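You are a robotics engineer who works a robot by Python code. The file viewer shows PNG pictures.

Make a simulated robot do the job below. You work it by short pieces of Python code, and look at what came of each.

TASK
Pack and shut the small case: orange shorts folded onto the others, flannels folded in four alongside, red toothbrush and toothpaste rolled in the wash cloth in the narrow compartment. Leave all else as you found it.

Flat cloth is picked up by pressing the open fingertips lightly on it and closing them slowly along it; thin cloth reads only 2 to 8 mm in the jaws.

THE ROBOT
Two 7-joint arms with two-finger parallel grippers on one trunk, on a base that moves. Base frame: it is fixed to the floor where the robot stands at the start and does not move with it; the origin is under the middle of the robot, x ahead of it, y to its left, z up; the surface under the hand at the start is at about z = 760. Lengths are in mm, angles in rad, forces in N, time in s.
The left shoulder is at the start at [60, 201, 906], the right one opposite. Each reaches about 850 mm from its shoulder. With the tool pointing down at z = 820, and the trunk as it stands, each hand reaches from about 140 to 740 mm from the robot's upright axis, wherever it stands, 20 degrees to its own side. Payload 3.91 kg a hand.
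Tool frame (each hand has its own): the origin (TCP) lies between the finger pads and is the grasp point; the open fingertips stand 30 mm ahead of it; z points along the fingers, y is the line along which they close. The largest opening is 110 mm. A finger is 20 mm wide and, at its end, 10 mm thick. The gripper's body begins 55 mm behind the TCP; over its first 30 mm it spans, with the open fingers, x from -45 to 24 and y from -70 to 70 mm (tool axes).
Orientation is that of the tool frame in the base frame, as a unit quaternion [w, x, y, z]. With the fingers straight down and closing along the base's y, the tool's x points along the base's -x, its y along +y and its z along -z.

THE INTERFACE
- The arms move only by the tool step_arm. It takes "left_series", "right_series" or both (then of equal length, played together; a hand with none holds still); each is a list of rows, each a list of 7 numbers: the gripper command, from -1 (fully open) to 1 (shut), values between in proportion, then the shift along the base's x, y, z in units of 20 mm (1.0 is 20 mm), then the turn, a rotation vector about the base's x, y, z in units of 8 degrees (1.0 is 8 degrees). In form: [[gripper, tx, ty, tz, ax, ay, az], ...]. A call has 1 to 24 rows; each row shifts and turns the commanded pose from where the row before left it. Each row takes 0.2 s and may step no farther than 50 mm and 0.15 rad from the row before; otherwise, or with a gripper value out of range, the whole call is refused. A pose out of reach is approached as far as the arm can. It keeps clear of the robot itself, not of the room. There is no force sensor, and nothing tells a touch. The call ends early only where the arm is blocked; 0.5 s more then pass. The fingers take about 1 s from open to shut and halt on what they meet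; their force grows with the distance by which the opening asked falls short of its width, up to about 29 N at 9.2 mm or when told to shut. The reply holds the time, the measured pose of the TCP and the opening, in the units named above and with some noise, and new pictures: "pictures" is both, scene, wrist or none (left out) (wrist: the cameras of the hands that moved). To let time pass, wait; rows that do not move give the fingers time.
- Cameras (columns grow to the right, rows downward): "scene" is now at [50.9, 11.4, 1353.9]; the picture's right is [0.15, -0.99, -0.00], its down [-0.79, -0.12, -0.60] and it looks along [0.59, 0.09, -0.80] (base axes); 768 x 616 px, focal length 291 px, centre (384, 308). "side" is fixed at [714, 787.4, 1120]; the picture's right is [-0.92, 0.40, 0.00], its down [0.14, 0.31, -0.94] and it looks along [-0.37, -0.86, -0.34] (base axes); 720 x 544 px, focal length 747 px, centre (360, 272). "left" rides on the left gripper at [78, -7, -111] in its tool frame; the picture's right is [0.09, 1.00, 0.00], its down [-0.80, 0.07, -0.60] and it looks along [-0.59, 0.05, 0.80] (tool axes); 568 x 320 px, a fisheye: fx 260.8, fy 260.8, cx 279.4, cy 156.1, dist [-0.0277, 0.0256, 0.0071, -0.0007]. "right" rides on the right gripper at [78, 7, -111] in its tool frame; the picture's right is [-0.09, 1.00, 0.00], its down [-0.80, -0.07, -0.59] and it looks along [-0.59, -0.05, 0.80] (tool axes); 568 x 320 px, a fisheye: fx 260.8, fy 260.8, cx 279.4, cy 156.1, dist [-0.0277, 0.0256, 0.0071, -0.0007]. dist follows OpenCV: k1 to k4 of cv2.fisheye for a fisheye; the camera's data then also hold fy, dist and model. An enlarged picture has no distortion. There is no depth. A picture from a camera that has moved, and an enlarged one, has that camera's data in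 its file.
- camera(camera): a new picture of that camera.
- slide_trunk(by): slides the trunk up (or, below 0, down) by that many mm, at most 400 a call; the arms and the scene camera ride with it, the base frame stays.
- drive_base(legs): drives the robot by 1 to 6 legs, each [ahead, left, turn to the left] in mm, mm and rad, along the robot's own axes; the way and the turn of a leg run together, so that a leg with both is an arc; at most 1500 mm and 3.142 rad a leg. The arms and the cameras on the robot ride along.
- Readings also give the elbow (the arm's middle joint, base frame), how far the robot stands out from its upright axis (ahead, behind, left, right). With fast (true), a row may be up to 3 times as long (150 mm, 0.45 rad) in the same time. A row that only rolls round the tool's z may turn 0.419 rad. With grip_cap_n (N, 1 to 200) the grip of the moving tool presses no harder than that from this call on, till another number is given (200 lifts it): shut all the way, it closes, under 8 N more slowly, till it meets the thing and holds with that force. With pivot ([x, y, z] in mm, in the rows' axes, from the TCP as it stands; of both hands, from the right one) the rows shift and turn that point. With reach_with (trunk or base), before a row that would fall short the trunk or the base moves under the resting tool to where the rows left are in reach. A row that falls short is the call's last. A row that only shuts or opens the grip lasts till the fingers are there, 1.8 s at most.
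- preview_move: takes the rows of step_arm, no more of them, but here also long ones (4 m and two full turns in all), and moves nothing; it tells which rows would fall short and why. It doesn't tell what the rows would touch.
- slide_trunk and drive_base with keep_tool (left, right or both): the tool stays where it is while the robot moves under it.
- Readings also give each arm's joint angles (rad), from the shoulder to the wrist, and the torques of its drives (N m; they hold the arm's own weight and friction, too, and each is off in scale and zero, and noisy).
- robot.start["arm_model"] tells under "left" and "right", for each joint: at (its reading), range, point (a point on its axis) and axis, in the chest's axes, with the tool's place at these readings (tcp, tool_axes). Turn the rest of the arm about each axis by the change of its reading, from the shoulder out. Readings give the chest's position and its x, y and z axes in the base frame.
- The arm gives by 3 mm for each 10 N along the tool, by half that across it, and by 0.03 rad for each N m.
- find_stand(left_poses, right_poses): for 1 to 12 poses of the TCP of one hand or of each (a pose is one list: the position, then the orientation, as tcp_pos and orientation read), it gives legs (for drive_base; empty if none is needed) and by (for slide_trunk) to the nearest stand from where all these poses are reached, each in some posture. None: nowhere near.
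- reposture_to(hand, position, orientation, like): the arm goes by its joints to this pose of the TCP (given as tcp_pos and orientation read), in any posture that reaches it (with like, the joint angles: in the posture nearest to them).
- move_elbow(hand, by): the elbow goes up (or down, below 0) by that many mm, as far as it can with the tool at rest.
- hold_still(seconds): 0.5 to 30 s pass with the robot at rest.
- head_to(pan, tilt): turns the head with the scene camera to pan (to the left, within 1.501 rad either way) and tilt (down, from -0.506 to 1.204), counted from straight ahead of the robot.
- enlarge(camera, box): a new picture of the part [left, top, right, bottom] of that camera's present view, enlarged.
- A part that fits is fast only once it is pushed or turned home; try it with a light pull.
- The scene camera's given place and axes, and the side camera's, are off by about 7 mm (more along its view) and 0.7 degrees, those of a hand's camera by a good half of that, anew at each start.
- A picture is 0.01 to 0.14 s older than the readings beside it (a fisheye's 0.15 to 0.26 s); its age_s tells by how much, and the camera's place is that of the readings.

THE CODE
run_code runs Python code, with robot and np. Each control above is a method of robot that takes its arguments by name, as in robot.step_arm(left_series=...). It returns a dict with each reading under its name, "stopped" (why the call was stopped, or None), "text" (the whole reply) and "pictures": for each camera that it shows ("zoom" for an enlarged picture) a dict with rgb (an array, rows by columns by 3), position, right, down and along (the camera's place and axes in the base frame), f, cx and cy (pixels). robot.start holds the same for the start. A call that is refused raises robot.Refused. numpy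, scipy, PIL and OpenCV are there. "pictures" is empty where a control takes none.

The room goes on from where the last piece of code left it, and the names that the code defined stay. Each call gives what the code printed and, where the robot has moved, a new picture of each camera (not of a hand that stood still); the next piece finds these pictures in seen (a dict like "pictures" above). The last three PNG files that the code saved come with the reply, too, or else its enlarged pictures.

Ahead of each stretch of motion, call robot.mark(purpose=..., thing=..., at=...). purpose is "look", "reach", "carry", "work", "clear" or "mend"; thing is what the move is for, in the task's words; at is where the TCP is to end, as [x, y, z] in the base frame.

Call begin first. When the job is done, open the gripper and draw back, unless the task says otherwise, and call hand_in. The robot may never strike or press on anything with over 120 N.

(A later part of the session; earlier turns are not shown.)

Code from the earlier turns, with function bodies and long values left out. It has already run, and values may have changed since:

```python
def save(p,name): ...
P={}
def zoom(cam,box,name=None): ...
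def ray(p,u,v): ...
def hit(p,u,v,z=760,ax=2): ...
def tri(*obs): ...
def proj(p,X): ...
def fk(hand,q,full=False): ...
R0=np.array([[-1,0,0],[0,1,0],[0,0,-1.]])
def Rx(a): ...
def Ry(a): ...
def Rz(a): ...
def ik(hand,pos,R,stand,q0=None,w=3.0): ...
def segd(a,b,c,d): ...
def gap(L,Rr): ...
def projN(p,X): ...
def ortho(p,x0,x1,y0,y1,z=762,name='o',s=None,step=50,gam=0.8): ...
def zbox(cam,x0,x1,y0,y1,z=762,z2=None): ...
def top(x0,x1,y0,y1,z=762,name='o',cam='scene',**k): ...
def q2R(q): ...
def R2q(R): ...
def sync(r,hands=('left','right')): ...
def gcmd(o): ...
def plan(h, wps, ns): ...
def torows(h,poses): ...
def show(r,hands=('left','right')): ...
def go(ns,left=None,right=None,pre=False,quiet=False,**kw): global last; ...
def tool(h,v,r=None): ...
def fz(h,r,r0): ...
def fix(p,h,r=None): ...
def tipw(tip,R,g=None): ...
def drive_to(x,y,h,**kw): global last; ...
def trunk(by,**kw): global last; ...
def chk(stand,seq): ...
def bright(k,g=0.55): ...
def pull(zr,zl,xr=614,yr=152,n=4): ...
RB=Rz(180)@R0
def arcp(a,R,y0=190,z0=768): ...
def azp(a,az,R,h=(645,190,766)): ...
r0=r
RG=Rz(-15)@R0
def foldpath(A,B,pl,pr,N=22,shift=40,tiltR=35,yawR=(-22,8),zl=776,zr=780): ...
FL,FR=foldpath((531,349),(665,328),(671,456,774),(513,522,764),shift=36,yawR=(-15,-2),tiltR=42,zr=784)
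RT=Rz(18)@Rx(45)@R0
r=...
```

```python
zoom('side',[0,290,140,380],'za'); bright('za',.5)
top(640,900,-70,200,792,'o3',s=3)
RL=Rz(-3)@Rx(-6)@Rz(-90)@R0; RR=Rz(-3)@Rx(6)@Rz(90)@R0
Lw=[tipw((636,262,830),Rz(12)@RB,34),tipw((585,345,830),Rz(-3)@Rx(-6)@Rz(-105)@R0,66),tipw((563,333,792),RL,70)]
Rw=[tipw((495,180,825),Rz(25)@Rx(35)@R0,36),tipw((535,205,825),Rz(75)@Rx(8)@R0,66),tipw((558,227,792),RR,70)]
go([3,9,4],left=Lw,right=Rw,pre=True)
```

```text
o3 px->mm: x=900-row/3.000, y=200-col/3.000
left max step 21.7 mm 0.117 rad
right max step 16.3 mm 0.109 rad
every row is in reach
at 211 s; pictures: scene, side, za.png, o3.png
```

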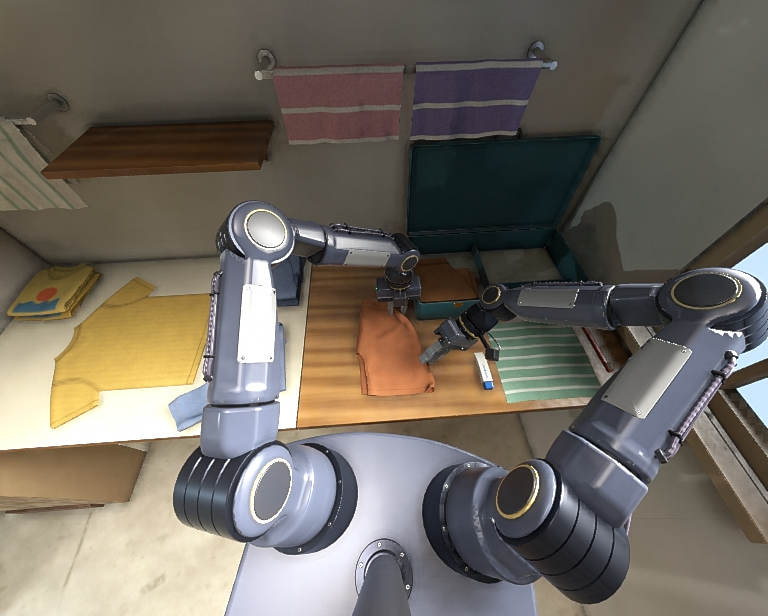

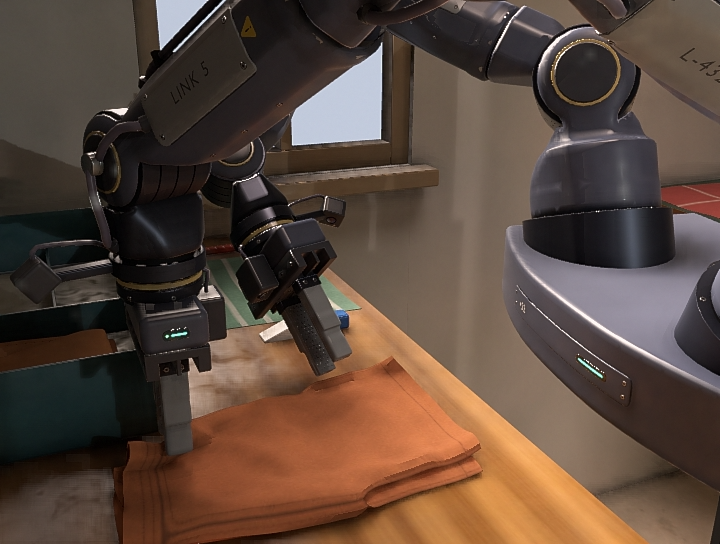

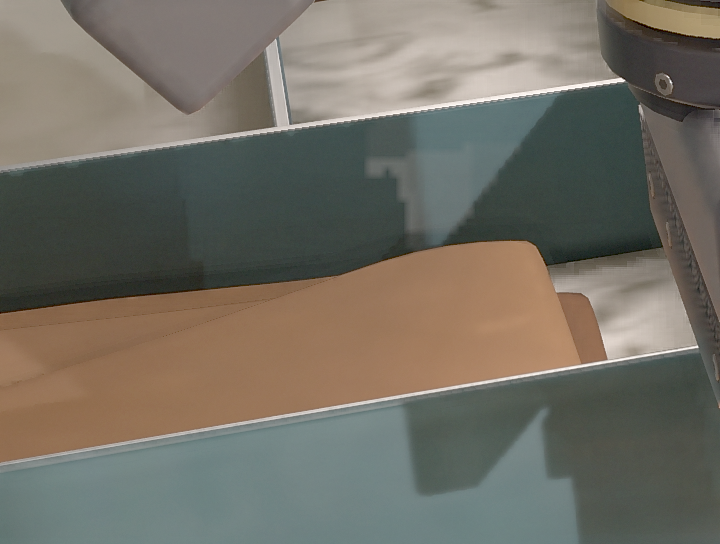

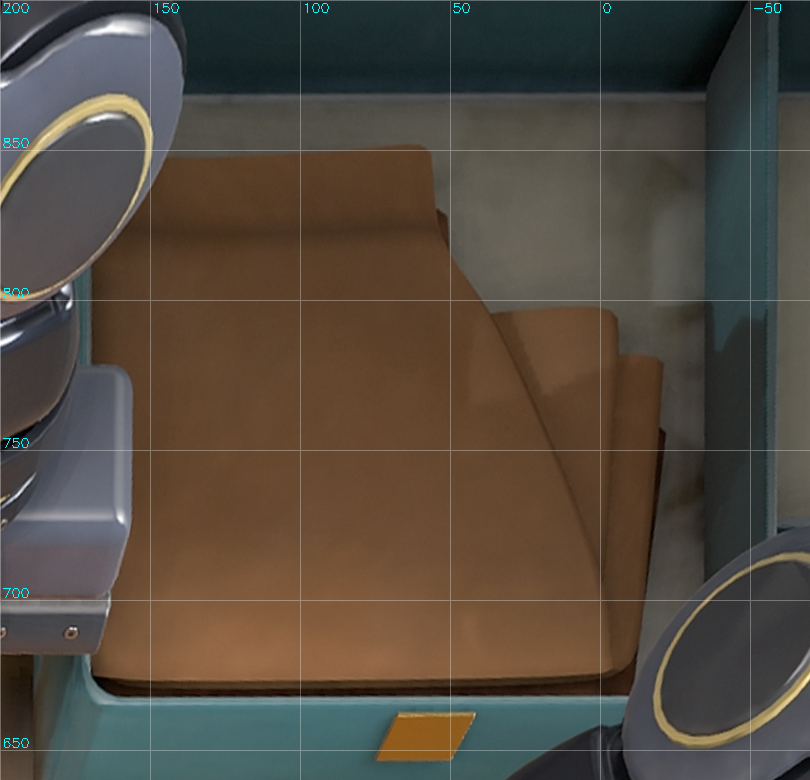

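```python
print('pile corner',tri(('o3',*proj('o3',(678,-3,792))),('za',530,242)))
robot.mark(purpose='reach',thing='orange shorts',at=[560,280,795])
r=go([3,9,4],left=Lw,right=Rw,quiet=True); r0=r
r=go([4],left=[tipw((563,333,764),RL,70)],right=[tipw((558,228,764),RR,70)])
print(fz('left',r,r0),fz('right',r,r0))
```

```text
pile corner (array([678.8,  -3.8, 785.9]), [3.1, 3.1])
left at [562.6, 338.8, 794.8] err [-0.6  2.7  1. ] rot [-0.2 -0.2  0.1] open 70.1 
   q [-0.066, 0.838, 0.131, 1.908, -0.714, 0.532, -0.649] tau [-4.66, -12.35, 1.94, -2.79, 0.08, -0.12, -0.03] el [469.7, 524.0, 1252.6]
right at [556.7, 223.9, 795.6] err [-1.1 -1.   1.8] rot [-0.1  0.1  0.2] open 70.3 
   q [-0.021, 1.037, 0.457, 1.723, -0.963, 0.794, -0.597] tau [-4.9, -12.91, 3.36, -1.99, 0.03, -0.05, 0.0] el [420.2, 6.3, 1198.4]
t 216.3 stopped None base [116.9, 317.2, -0.179] chest z 1035.2
[-1.4  0.2 -0.5] [ 0.4  0.4 -6. ]
at 216 s; pictures: scene, right, left, side
```

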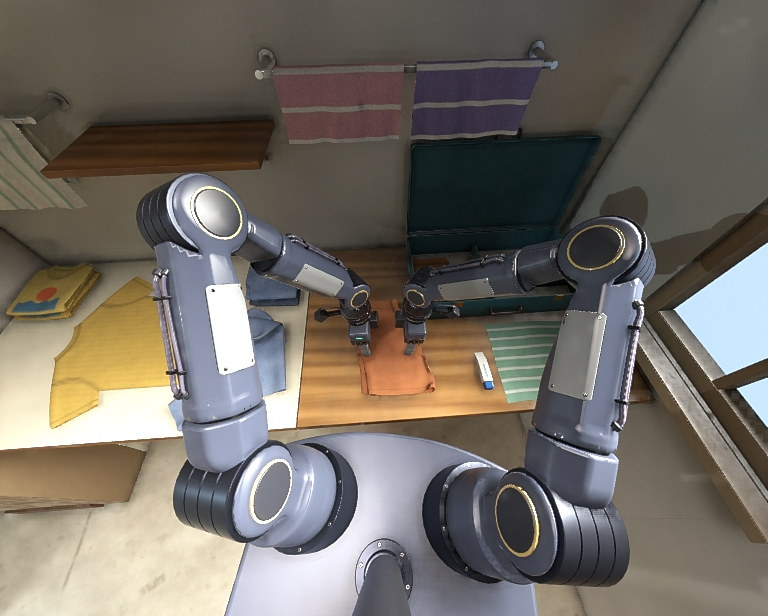

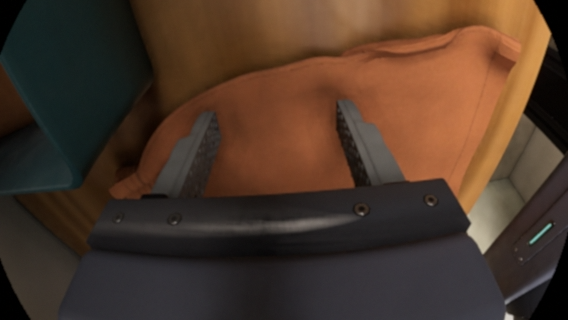

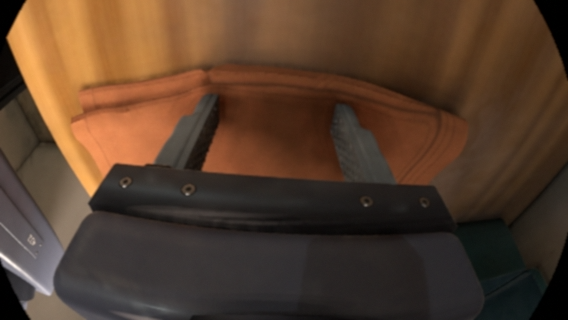

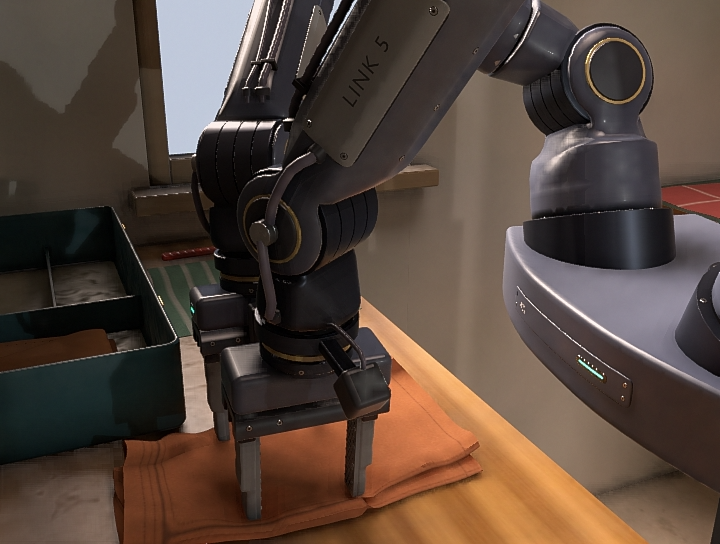

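```python
r=go([2],left=[tipw((563,333,760.5),RL,70)],right=[tipw((558,228,763),RR,70)],quiet=True)
print(r['left_tcp_pos'],fz('left',r,r0),r['right_tcp_pos'],fz('right',r,r0))
r=go([10,3],left=[(None,None,0),(None,)],right=[(None,None,0),(None,)])
print(fz('left',r,r0),fz('right',r,r0))
zoom('left',[190,0,390,200],'zl'); zoom('right',[190,0,390,200],'zr')
```

```text
[562.2, 339.3, 794.8] [-1.8 -0.1 -5.4] [557.0, 223.9, 795.1] [ 0.  -0.  -6.3]
left at [562.1, 337.3, 796.7] err [-1.1  1.2  6.4] rot [-0.5 -0.6 -0. ] open 9.8 
   q [-0.066, 0.838, 0.129, 1.906, -0.717, 0.529, -0.649] tau [-2.96, -9.43, 0.82, -1.26, 0.09, 0.35, -0.05] el [471.2, 520.6, 1253.9]
right at [557.2, 223.5, 793.8] err [-0.6 -1.4  1. ] rot [-0.1  0.4  0.3] open 10.3 
   q [-0.021, 1.042, 0.459, 1.714, -0.955, 0.801, -0.606] tau [-4.03, -12.26, 2.09, -2.42, -0.43, -0.02, -0.04] el [419.9, 5.6, 1196.3]
t 222.1 stopped None base [116.9, 317.2, -0.179] chest z 1035.2
[-2.5  1.1 -8.3] [ 2.5 -0.4 -9.7]
at 222 s; pictures: scene, right, left, side, zl.png, zr.png
```

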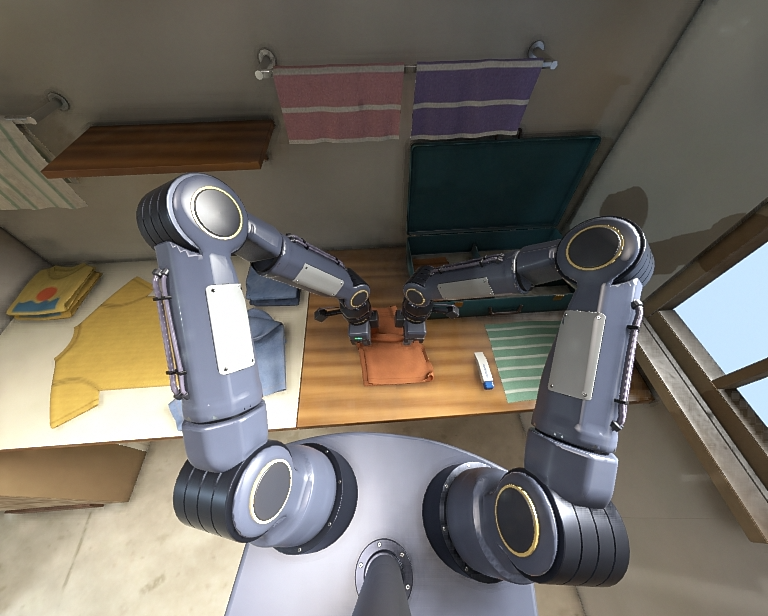

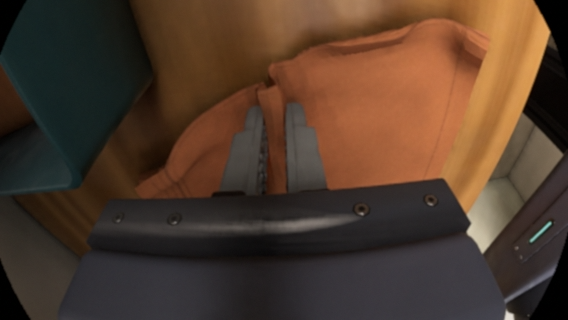

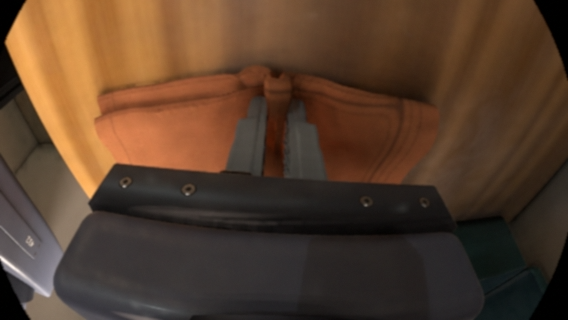

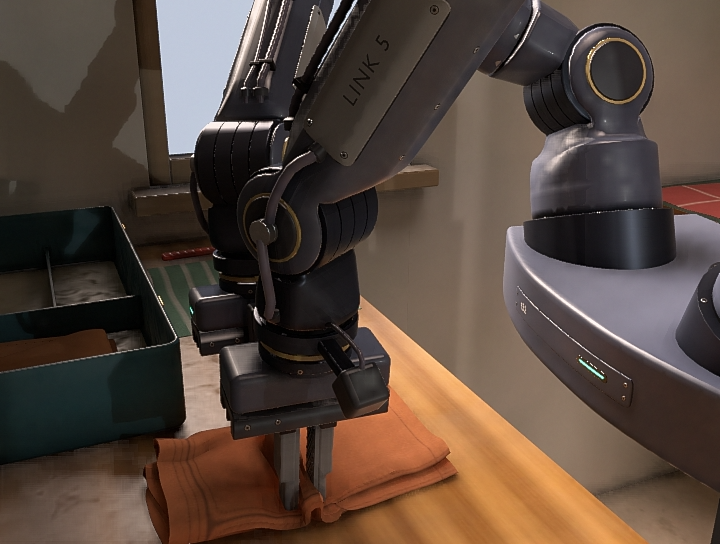

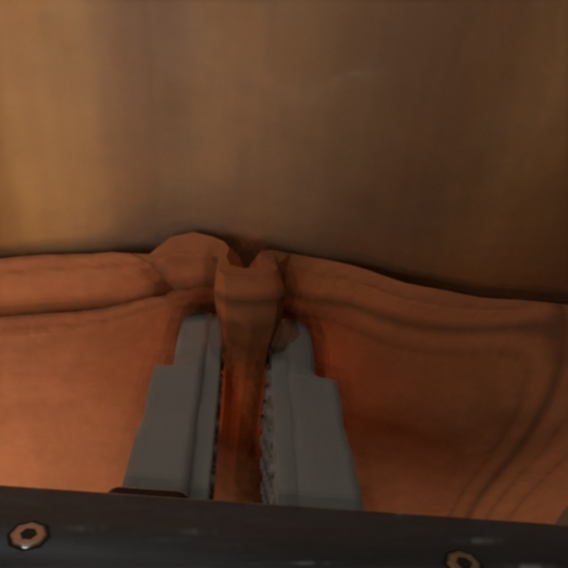

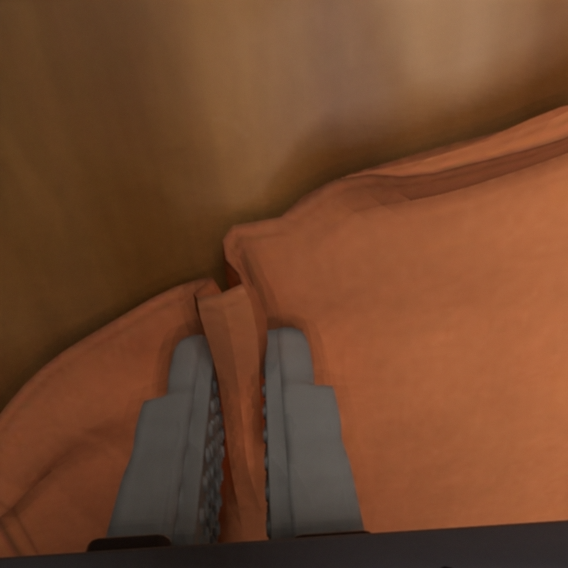

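```python
robot.mark(purpose='carry',thing='orange shorts',at=[690,88,833])
r=go([10],left=[tipw((570,331,985),Ry(-10)@RL)],right=[tipw((565,226,985),Ry(-10)@RR)])
zoom('side',[150,130,500,480],'za'); bright('za',.65)
r=drive_to(158,150,0)
r=robot.head_to(pan=-0.05,tilt=0.85); last=r
```

```text
left at [565.0, 336.9, 1016.4] err [0.  2.8 2. ] rot [-0.5  0.  -0.1] open 8.8 
   q [-0.15, 0.344, 0.312, 1.85, -0.52, 0.972, -0.745] tau [-2.81, -9.23, 1.78, -6.24, -0.18, -0.19, -0.06] el [341.2, 578.4, 1339.6]
right at [559.0, 221.6, 1016.1] err [-0.7 -1.3  1.7] rot [0.  0.1 0.4] open 9.7 
   q [-0.031, 0.59, 0.698, 1.696, -0.723, 1.098, -0.717] tau [-4.38, -11.95, 3.45, -5.0, -0.21, -0.17, -0.01] el [312.1, -14.4, 1303.5]
t 224.6 stopped None base [116.9, 317.2, -0.179] chest z 1035.6
left at [595.6, 246.8, 1015.3] err [0. 0. 0.] rot [0. 0. 0.] open 8.8 
   q [-0.15, 0.344, 0.311, 1.85, -0.522, 0.97, -0.745] tau [-2.59, -9.26, 1.64, -5.96, -0.25, -0.06, -0.02] el [331.6, 444.1, 1340.3]
right at [611.8, 133.0, 1016.3] err [0. 0. 0.] rot [0. 0. 0.] open 9.6 
   q [-0.031, 0.59, 0.698, 1.696, -0.723, 1.094, -0.716] tau [-3.59, -11.65, 3.75, -5.07, -0.21, -0.05, -0.08] el [406.3, -144.9, 1300.6]
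t 227.1 stopped None base [160.3, 151.1, 0.002] chest z 1035.7
at 229 s; pictures: scene, right, left, side, za.png
```

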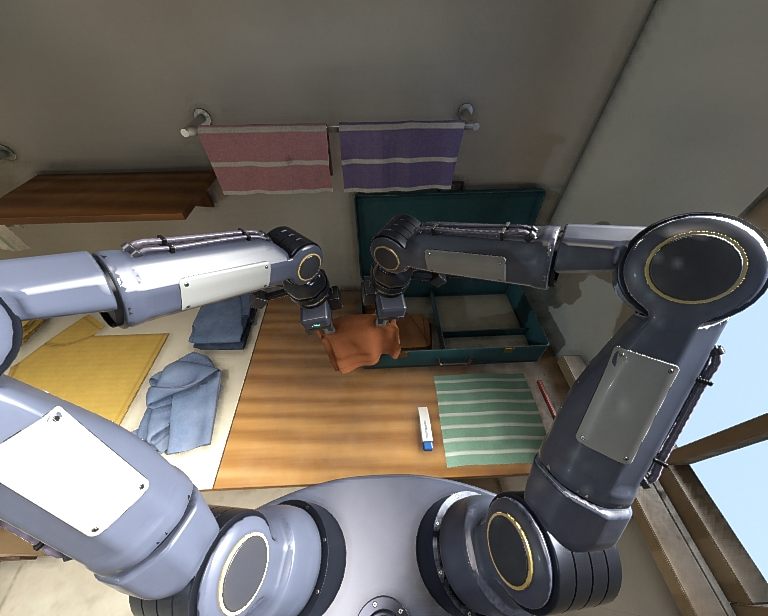

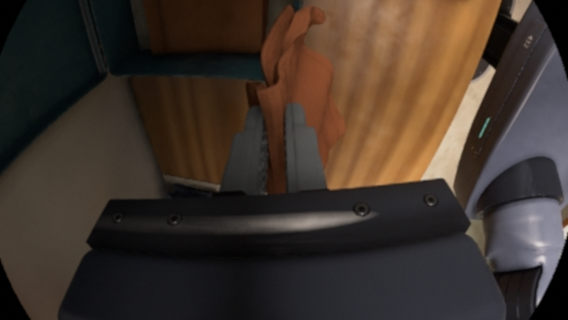

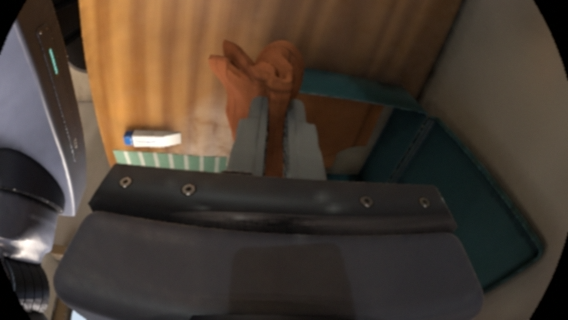

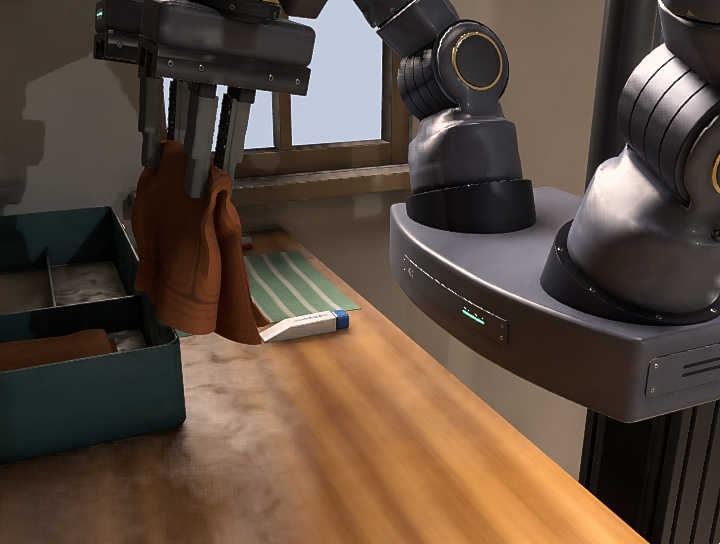

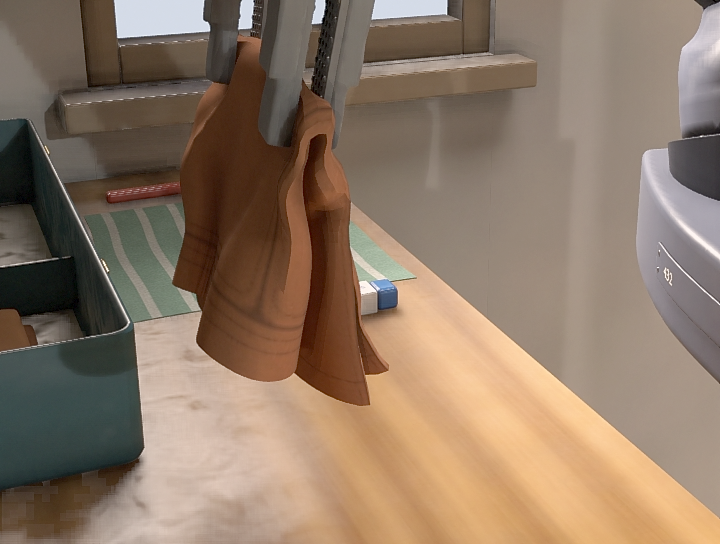

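```python
sync(last)
zoom('scene',[345,170,565,240],'zb'); bright('zb',.6)
for h in('left','right'): print(h,tool(h,(0,0,30)))
RL=Rx(-6)@Rz(-90)@R0; RR=Rx(6)@Rz(90)@R0
def pair(x,z,t,yl=139,d=107): return tipw((x,yl,z),Ry(-t)@RL),tipw((x,yl-d,z),Ry(-t)@RR)
W=[pair(730,985,20,170),pair(835,945,28),pair(830,912,28),pair(770,875,28),pair(700,812,28)]
go([5,6,3,4,6],left=[w[0] for w in W],right=[w[1] for w in W],pre=True)
s=seen['scene']
for x in (870,890,910): print(x,hit(s,356,194,x,0),hit(s,545,189,x,0))
```

```text
left [601.  244.8 986. ]
right [616.4 137.5 987. ]
left max step 33.6 mm 0.043 rad
right max step 29.9 mm 0.044 rad
every row is in reach
870 [ 870.   178.9 1153. ] [ 870.  -272.4 1154. ]
890 [ 890.   179.9 1142.7] [ 890.  -285.3 1143.7]
910 [ 910.   180.9 1132.4] [ 910.  -298.1 1133.4]
at 229 s; pictures: scene, side, zb.png
```

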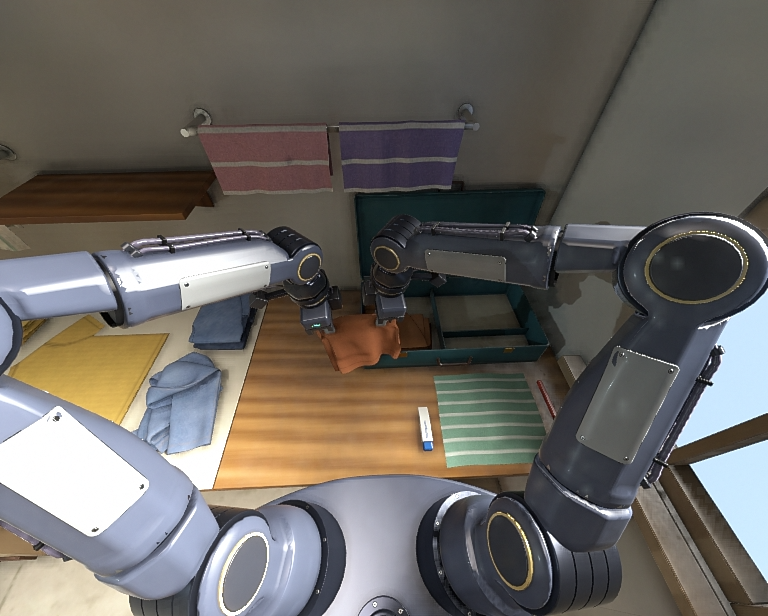

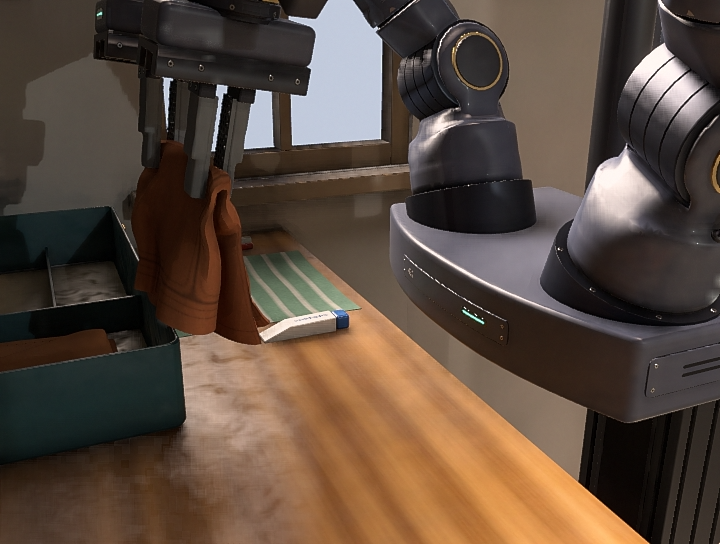

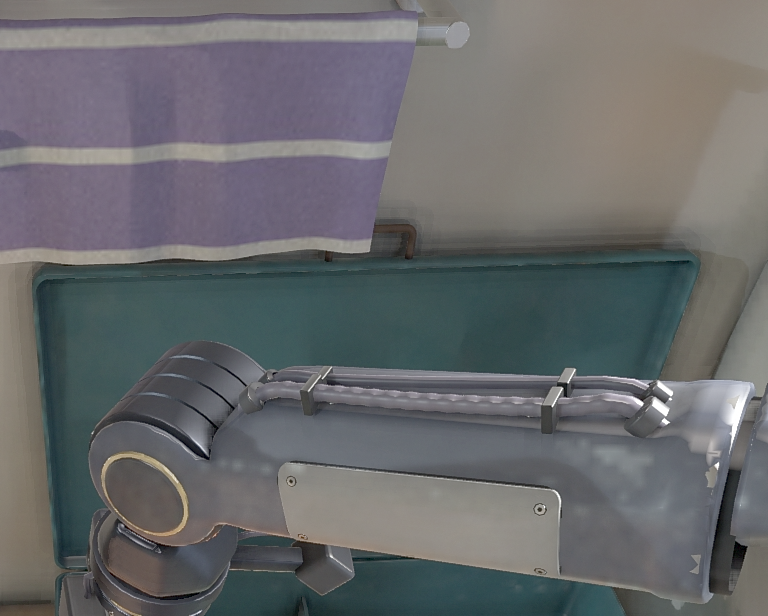

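```python
r=go([5,6,3,4,6],left=[w[0] for w in W],right=[w[1] for w in W])
zoom('side',[0,220,240,420],'za'); bright('za',.55)
zoom('left',[150,0,450,190],'zl'); bright('zl',.55)
zoom('right',[120,0,420,190],'zr'); bright('zr',.55)
```

```text
left at [685.5, 142.2, 838.5] err [-0.5  0.1  0.2] rot [ 0.3 -0.1 -0.1] open 8.9 
   q [-0.606, 0.944, -0.225, 1.768, -1.18, 0.257, -0.056] tau [-3.9, -13.54, 0.51, -4.31, -0.05, -0.14, -0.06] el [446.6, 273.2, 1273.2]
right at [686.2, 28.4, 836.6] err [ 0.2 -0.5 -1.7] rot [-0.4 -0.1  0.2] open 9.7 
   q [-0.002, 0.773, 0.169, 1.923, -1.672, 0.374, -0.007] tau [-4.91, -13.09, 3.1, -3.06, -0.12, 0.0, -0.05] el [456.1, -136.7, 1260.6]
t 234.0 stopped None base [160.3, 151.2, 0.002] chest z 1035.8
at 234 s; pictures: scene, right, left, side, za.png, zl.png, zr.png
```

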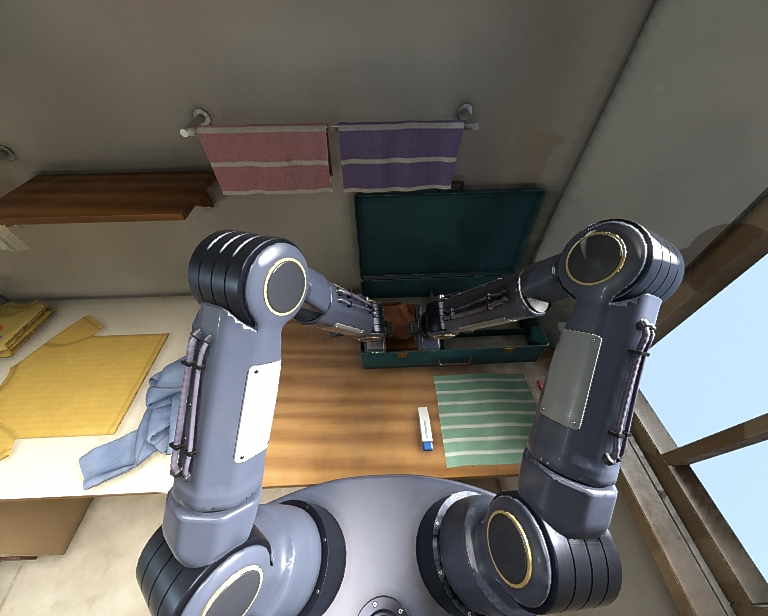

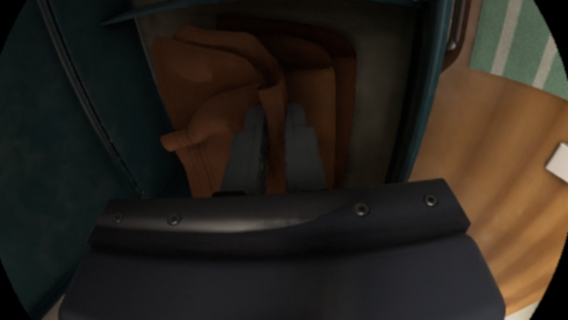

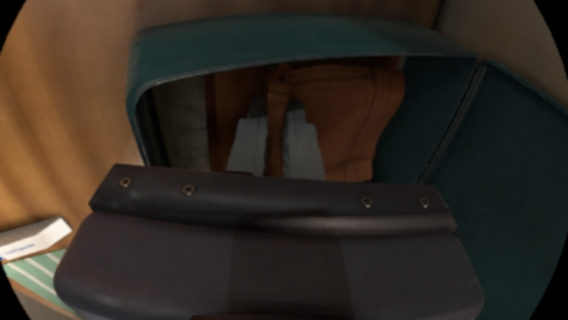

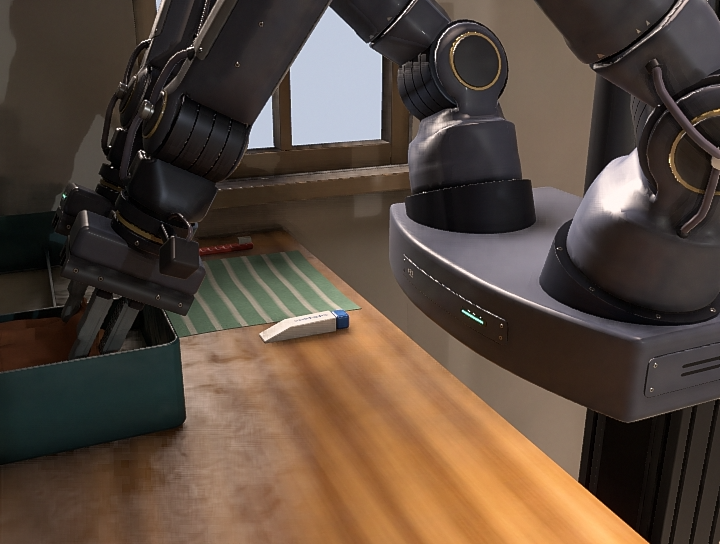

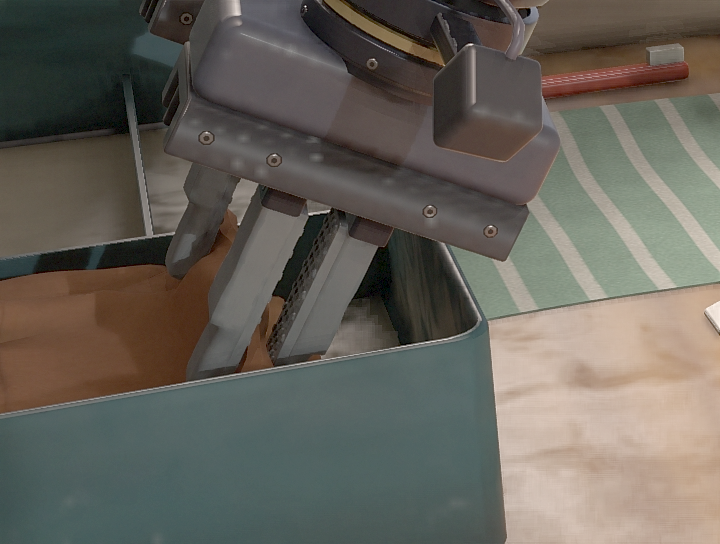

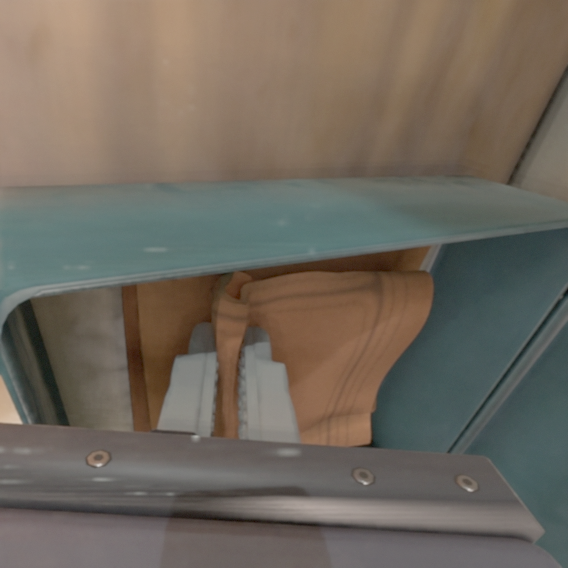

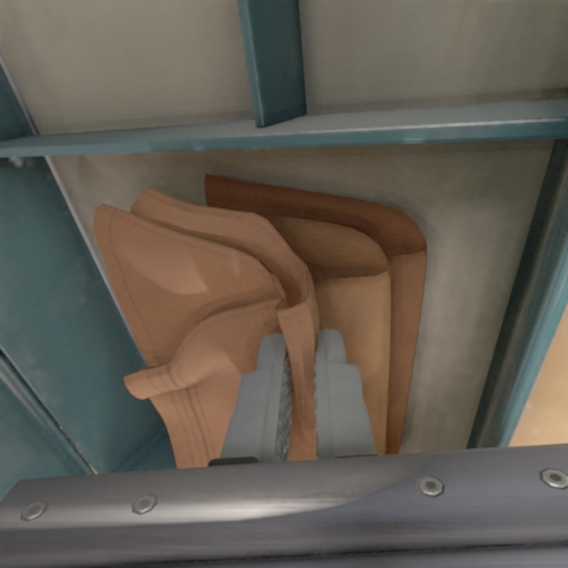

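```python
robot.mark(purpose='clear',thing='orange shorts',at=[640,90,930])
a=pair(697,808,28); b=pair(694,809,28); c=pair(655,890,28,yl=160,d=120)
r=go([2,3,5],left=[a,][0:0]+[a[0],b[0][:2]+(34,),c[0][:2]+(36,)],right=[a[1],b[1][:2]+(34,),c[1][:2]+(36,)])
robot.mark(purpose='reach',thing='pink flannel',at=[838,345,1311])
r=trunk(108); show(r)
top(600,930,-360,230,805,'o3')
zoom('side',[0,220,240,420],'za'); bright('za',.55)
zoom('scene',[150,120,520,280],'zb')
```

```text
left at [643.5, 164.6, 917.0] err [2.5 1.5 0.7] rot [ 0.2  0.2 -0. ] open 35.8 
   q [-0.585, 0.66, -0.105, 1.936, -1.056, 0.414, -0.22] tau [-3.34, -11.42, 1.3, -4.96, -0.12, -0.25, -0.11] el [389.8, 337.8, 1327.2]
right at [640.2, 36.4, 915.6] err [-0.8 -0.5 -0.7] rot [-0.   0.1  0.1] open 35.3 
   q [-0.026, 0.522, 0.279, 2.063, -1.332, 0.466, -0.244] tau [-3.63, -10.36, 2.64, -3.89, -0.24, -0.2, -0.02] el [391.6, -146.8, 1312.0]
t 237.2 stopped None base [160.3, 151.2, 0.002] chest z 1035.3
left at [641.2, 163.6, 1023.1] err [0. 0. 0.] rot [0. 0. 0.] open 35.9 
   q [-0.588, 0.661, -0.11, 1.936, -1.056, 0.41, -0.216] tau [-3.73, -11.49, 1.27, -4.99, -0.11, -0.2, -0.1] el [391.9, 334.7, 1434.0]
right at [640.3, 37.8, 1022.7] err [0. 0. 0.] rot [0. 0. 0.] open 35.3 
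   q [-0.028, 0.522, 0.278, 2.063, -1.333, 0.464, -0.243] tau [-3.39, -11.0, 3.01, -4.04, -0.15, -0.12, -0.07] el [389.0, -146.8, 1420.7]
t 239.1 stopped None base [160.3, 151.2, 0.002] chest z 1142.8
o3 px->mm: x=930-row/1.695, y=230-col/1.695
at 239 s; pictures: scene, right, left, side, o3.png, za.png, zb.png
```

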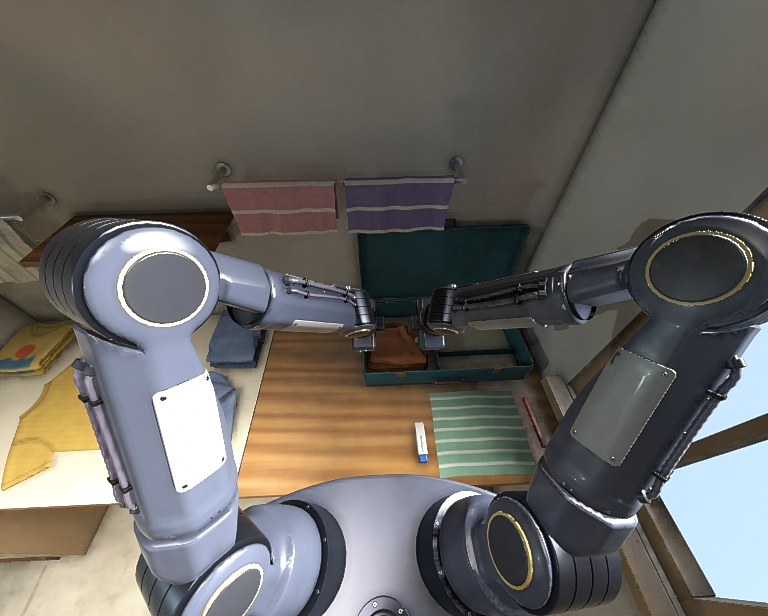

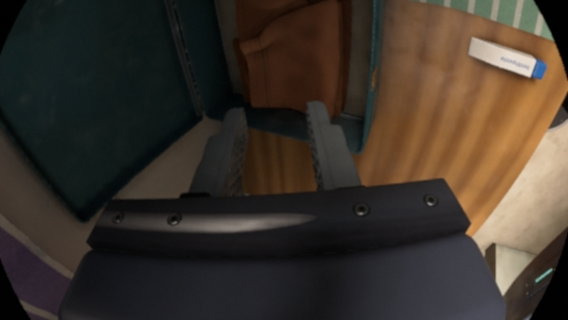

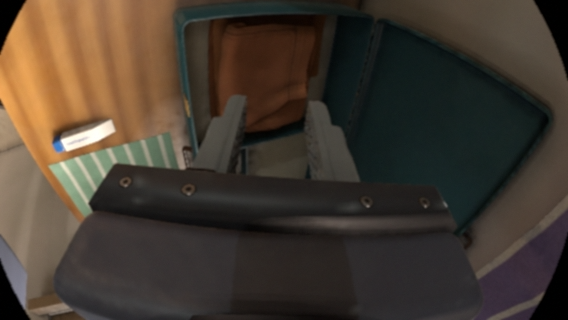

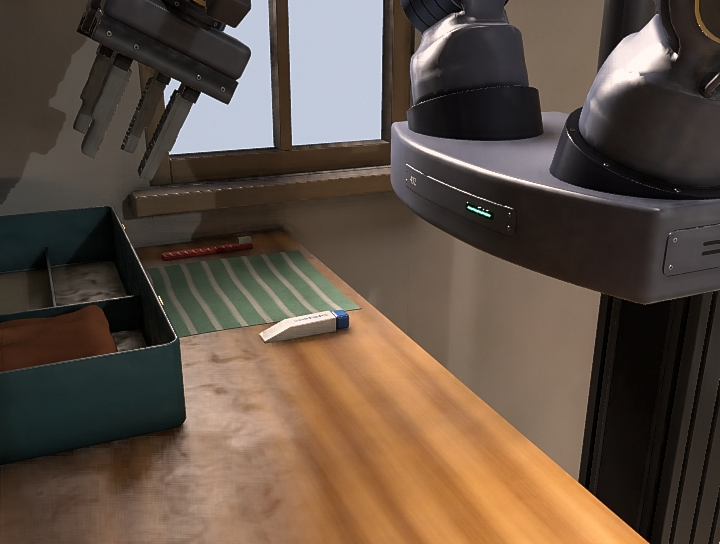

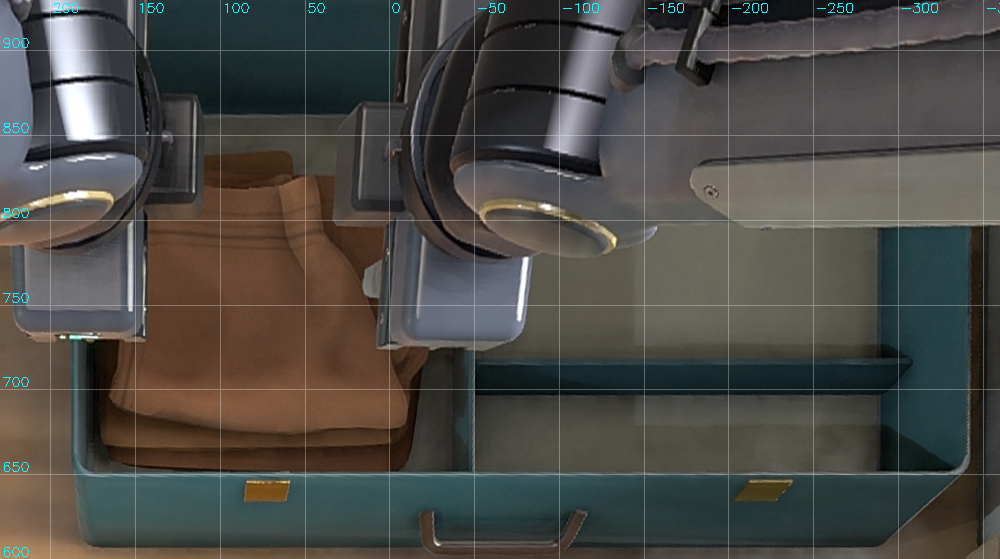

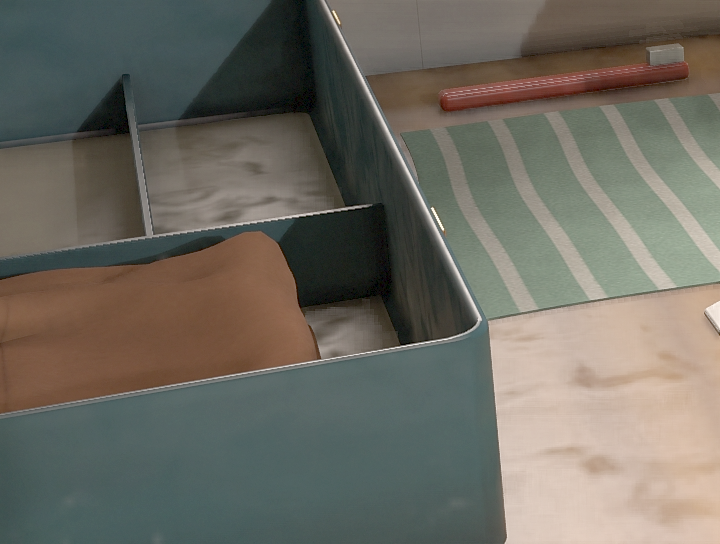

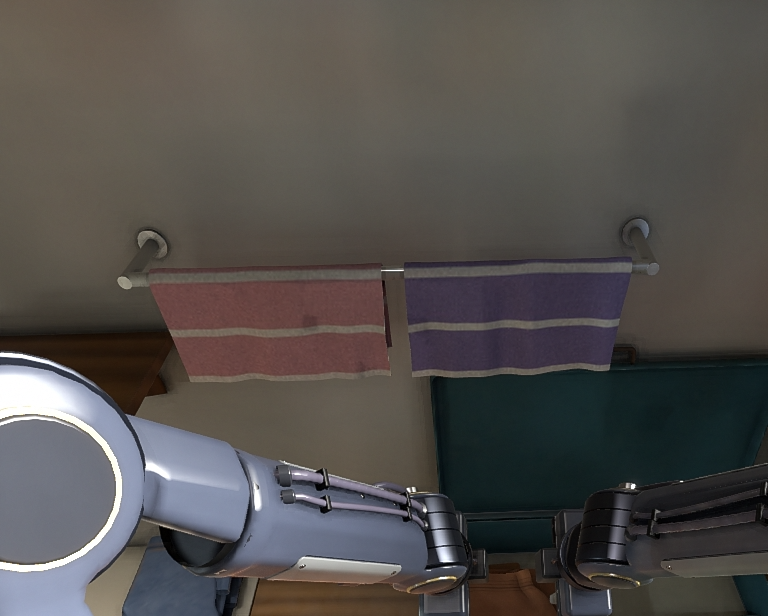

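```python
P['z12']=P['zb']
for n,a,b,c in [('post L tip',(41,208),(33,179),(125,283)),('post R tip',(702,235),(730,155),(653,269)),('pink top R',(335,207),(375,148),(381,264)),('pur top L',(361,208),(406,147),(404,263)),('pur top R',(671,218),(704,139),(631,258)),('pink top L',(69,198),(67,157),(149,270)),('pink low R',(325,361),(363,330),(391,375)),('pur low L',(354,366),(391,331),(413,377)),('pur low R',(650,387),(642,319),(609,370))]:
    print(n,tri(('z1',*a),('z8',*b),('z12',*c)))
print('pink back low R',tri(('z1',335,325),('z12',391,346)),[hit('z1',335,325,x,0) for x in(865,875)],[hit('z12',391,346,x,0) for x in(865,875)])
print('pur back low R',[hit('z1',658,348,x,0) for x in(865,875)])
print('pink low L',tri(('z1',74,343),('z12',191,381)))
zoom('scene',[305,170,375,226],'za'); bright('za',.6)
zoom('scene',[200,155,260,203],'zb'); bright('zb',.6)
```

```text
post L tip (array([ 846.5,  491.8, 1295.4]), [1.9, 1.9, 1.2])
post R tip (array([ 847.3,  -66.5, 1296.1]), [0.6, 0.8, 0.4])
pink top R (array([ 855.9,  223.5, 1305.2]), [1.2, 0.4, 0.9])
pur top L (array([ 852.9,  199.5, 1306.1]), [0.1, 0.2, 0.1])
pur top R (array([ 853. ,  -42.8, 1306.2]), [1.1, 0.2, 1.2])
pink top L (array([ 848.9,  463.2, 1306.6]), [1.0, 0.4, 1.3])
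pink low R (array([ 846.6,  228.8, 1173.2]), [0.7, 1.0, 0.5])
pur low L (array([ 843.6,  202.5, 1171.9]), [0.4, 0.5, 0.6])
pur low R (array([ 843. ,  -37.7, 1173.9]), [0.6, 0.7, 1.1])
pink back low R (array([ 866.5,  225.7, 1200.9]), [0.6, 0.6]) [array([ 865. ,  224.7, 1201.6]), array([ 875. ,  227.2, 1198.9])] [array([ 865. ,  226.1, 1201.5]), array([ 875. ,  227.3, 1195.4])]
pur back low R [array([ 865. ,  -43.5, 1199.8]), array([ 875. ,  -44.3, 1197.1])]
pink low L (array([ 845.3,  466.6, 1174. ]), [0.5, 0.5])
at 239 s; pictures: za.png, zb.png
```

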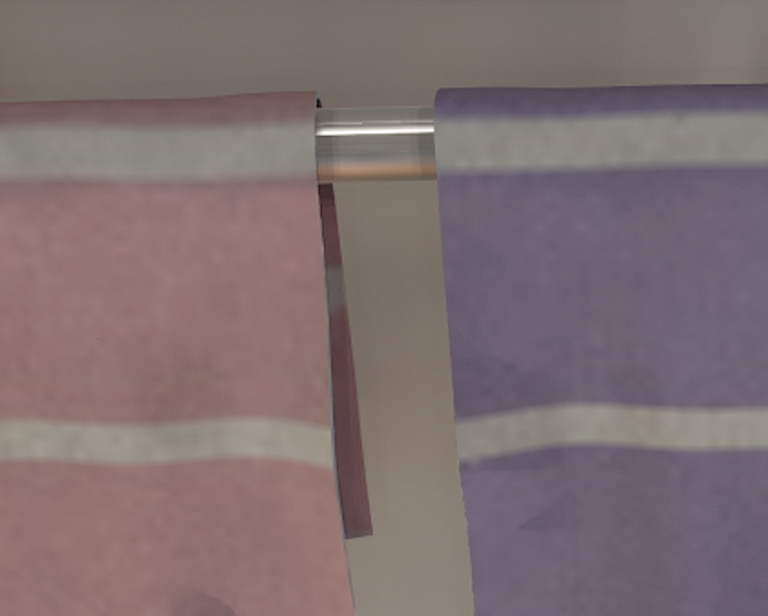

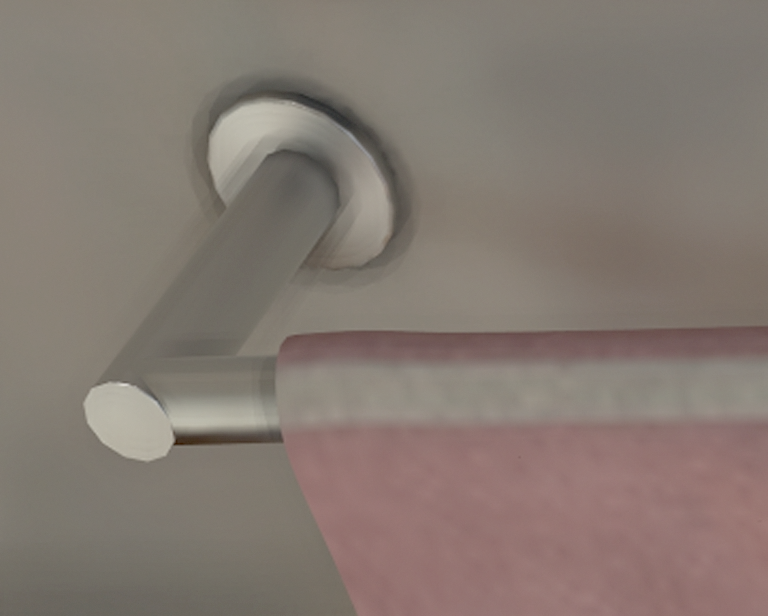

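```python
TILT=63
RLb=Ry(-TILT)@Rz(-90)@R0; RRb=Ry(-TILT)@Rz(90)@R0
BAR=np.array([855,0,1296.]); ax_=RLb[:,2]
def bar(y,d): return BAR+[0,y,0]+ax_*d
Lw=[tipw((720,330,1190),Ry(-48)@Rz(-90)@R0,44),tipw(bar(440,-60),RLb,46),tipw(bar(440,-32),RLb,46)]
Rw=[tipw((720,170,1190),Ry(-48)@Rz(90)@R0,44),tipw(bar(250,-60),RRb,46),tipw(bar(250,-32),RRb,46)]
go([8,7,3],left=Lw,right=Rw,pre=True)
```

```text
left max step 35.1 mm 0.046 rad
right max step 32.6 mm 0.046 rad
every row is in reach
at 239 s; pictures: scene, side
```

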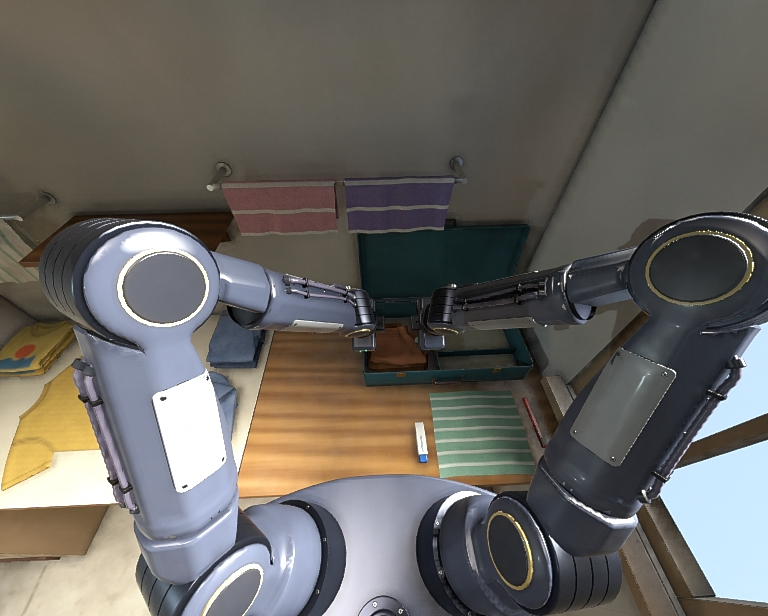

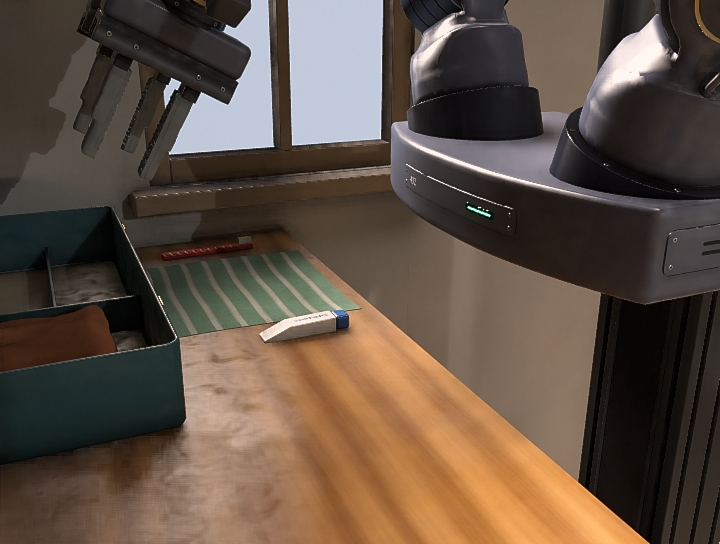

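```python
r=go([8,7,3],left=Lw,right=Rw); r0=r
zoom('left',[180,0,380,190],'zl'); bright('zl',.7)
zoom('right',[180,0,380,190],'zr'); bright('zr',.7)
```

```text
left at [798.8, 440.5, 1325.8] err [-1.   0.5  1.7] rot [-0.2 -0.  -0.1] open 45.9 
   q [-0.07, 0.251, -0.054, 1.442, -0.475, 0.361, -1.417] tau [-4.01, -10.48, 1.8, -7.16, -0.15, -1.06, -0.03] el [307.9, 457.1, 1452.9]
right at [800.5, 248.9, 1325.3] err [ 0.7 -1.1  1.2] rot [-0.2 -0.1 -0.2] open 45.0 
   q [-0.6, 0.82, 0.337, 1.028, -1.456, 1.023, -0.367] tau [-4.43, -15.26, 2.46, -6.03, -0.81, -0.36, -0.1] el [424.5, 2.5, 1409.9]
t 243.9 stopped None base [160.3, 151.2, 0.002] chest z 1143.4
at 244 s; pictures: scene, right, left, side, zl.png, zr.png
```

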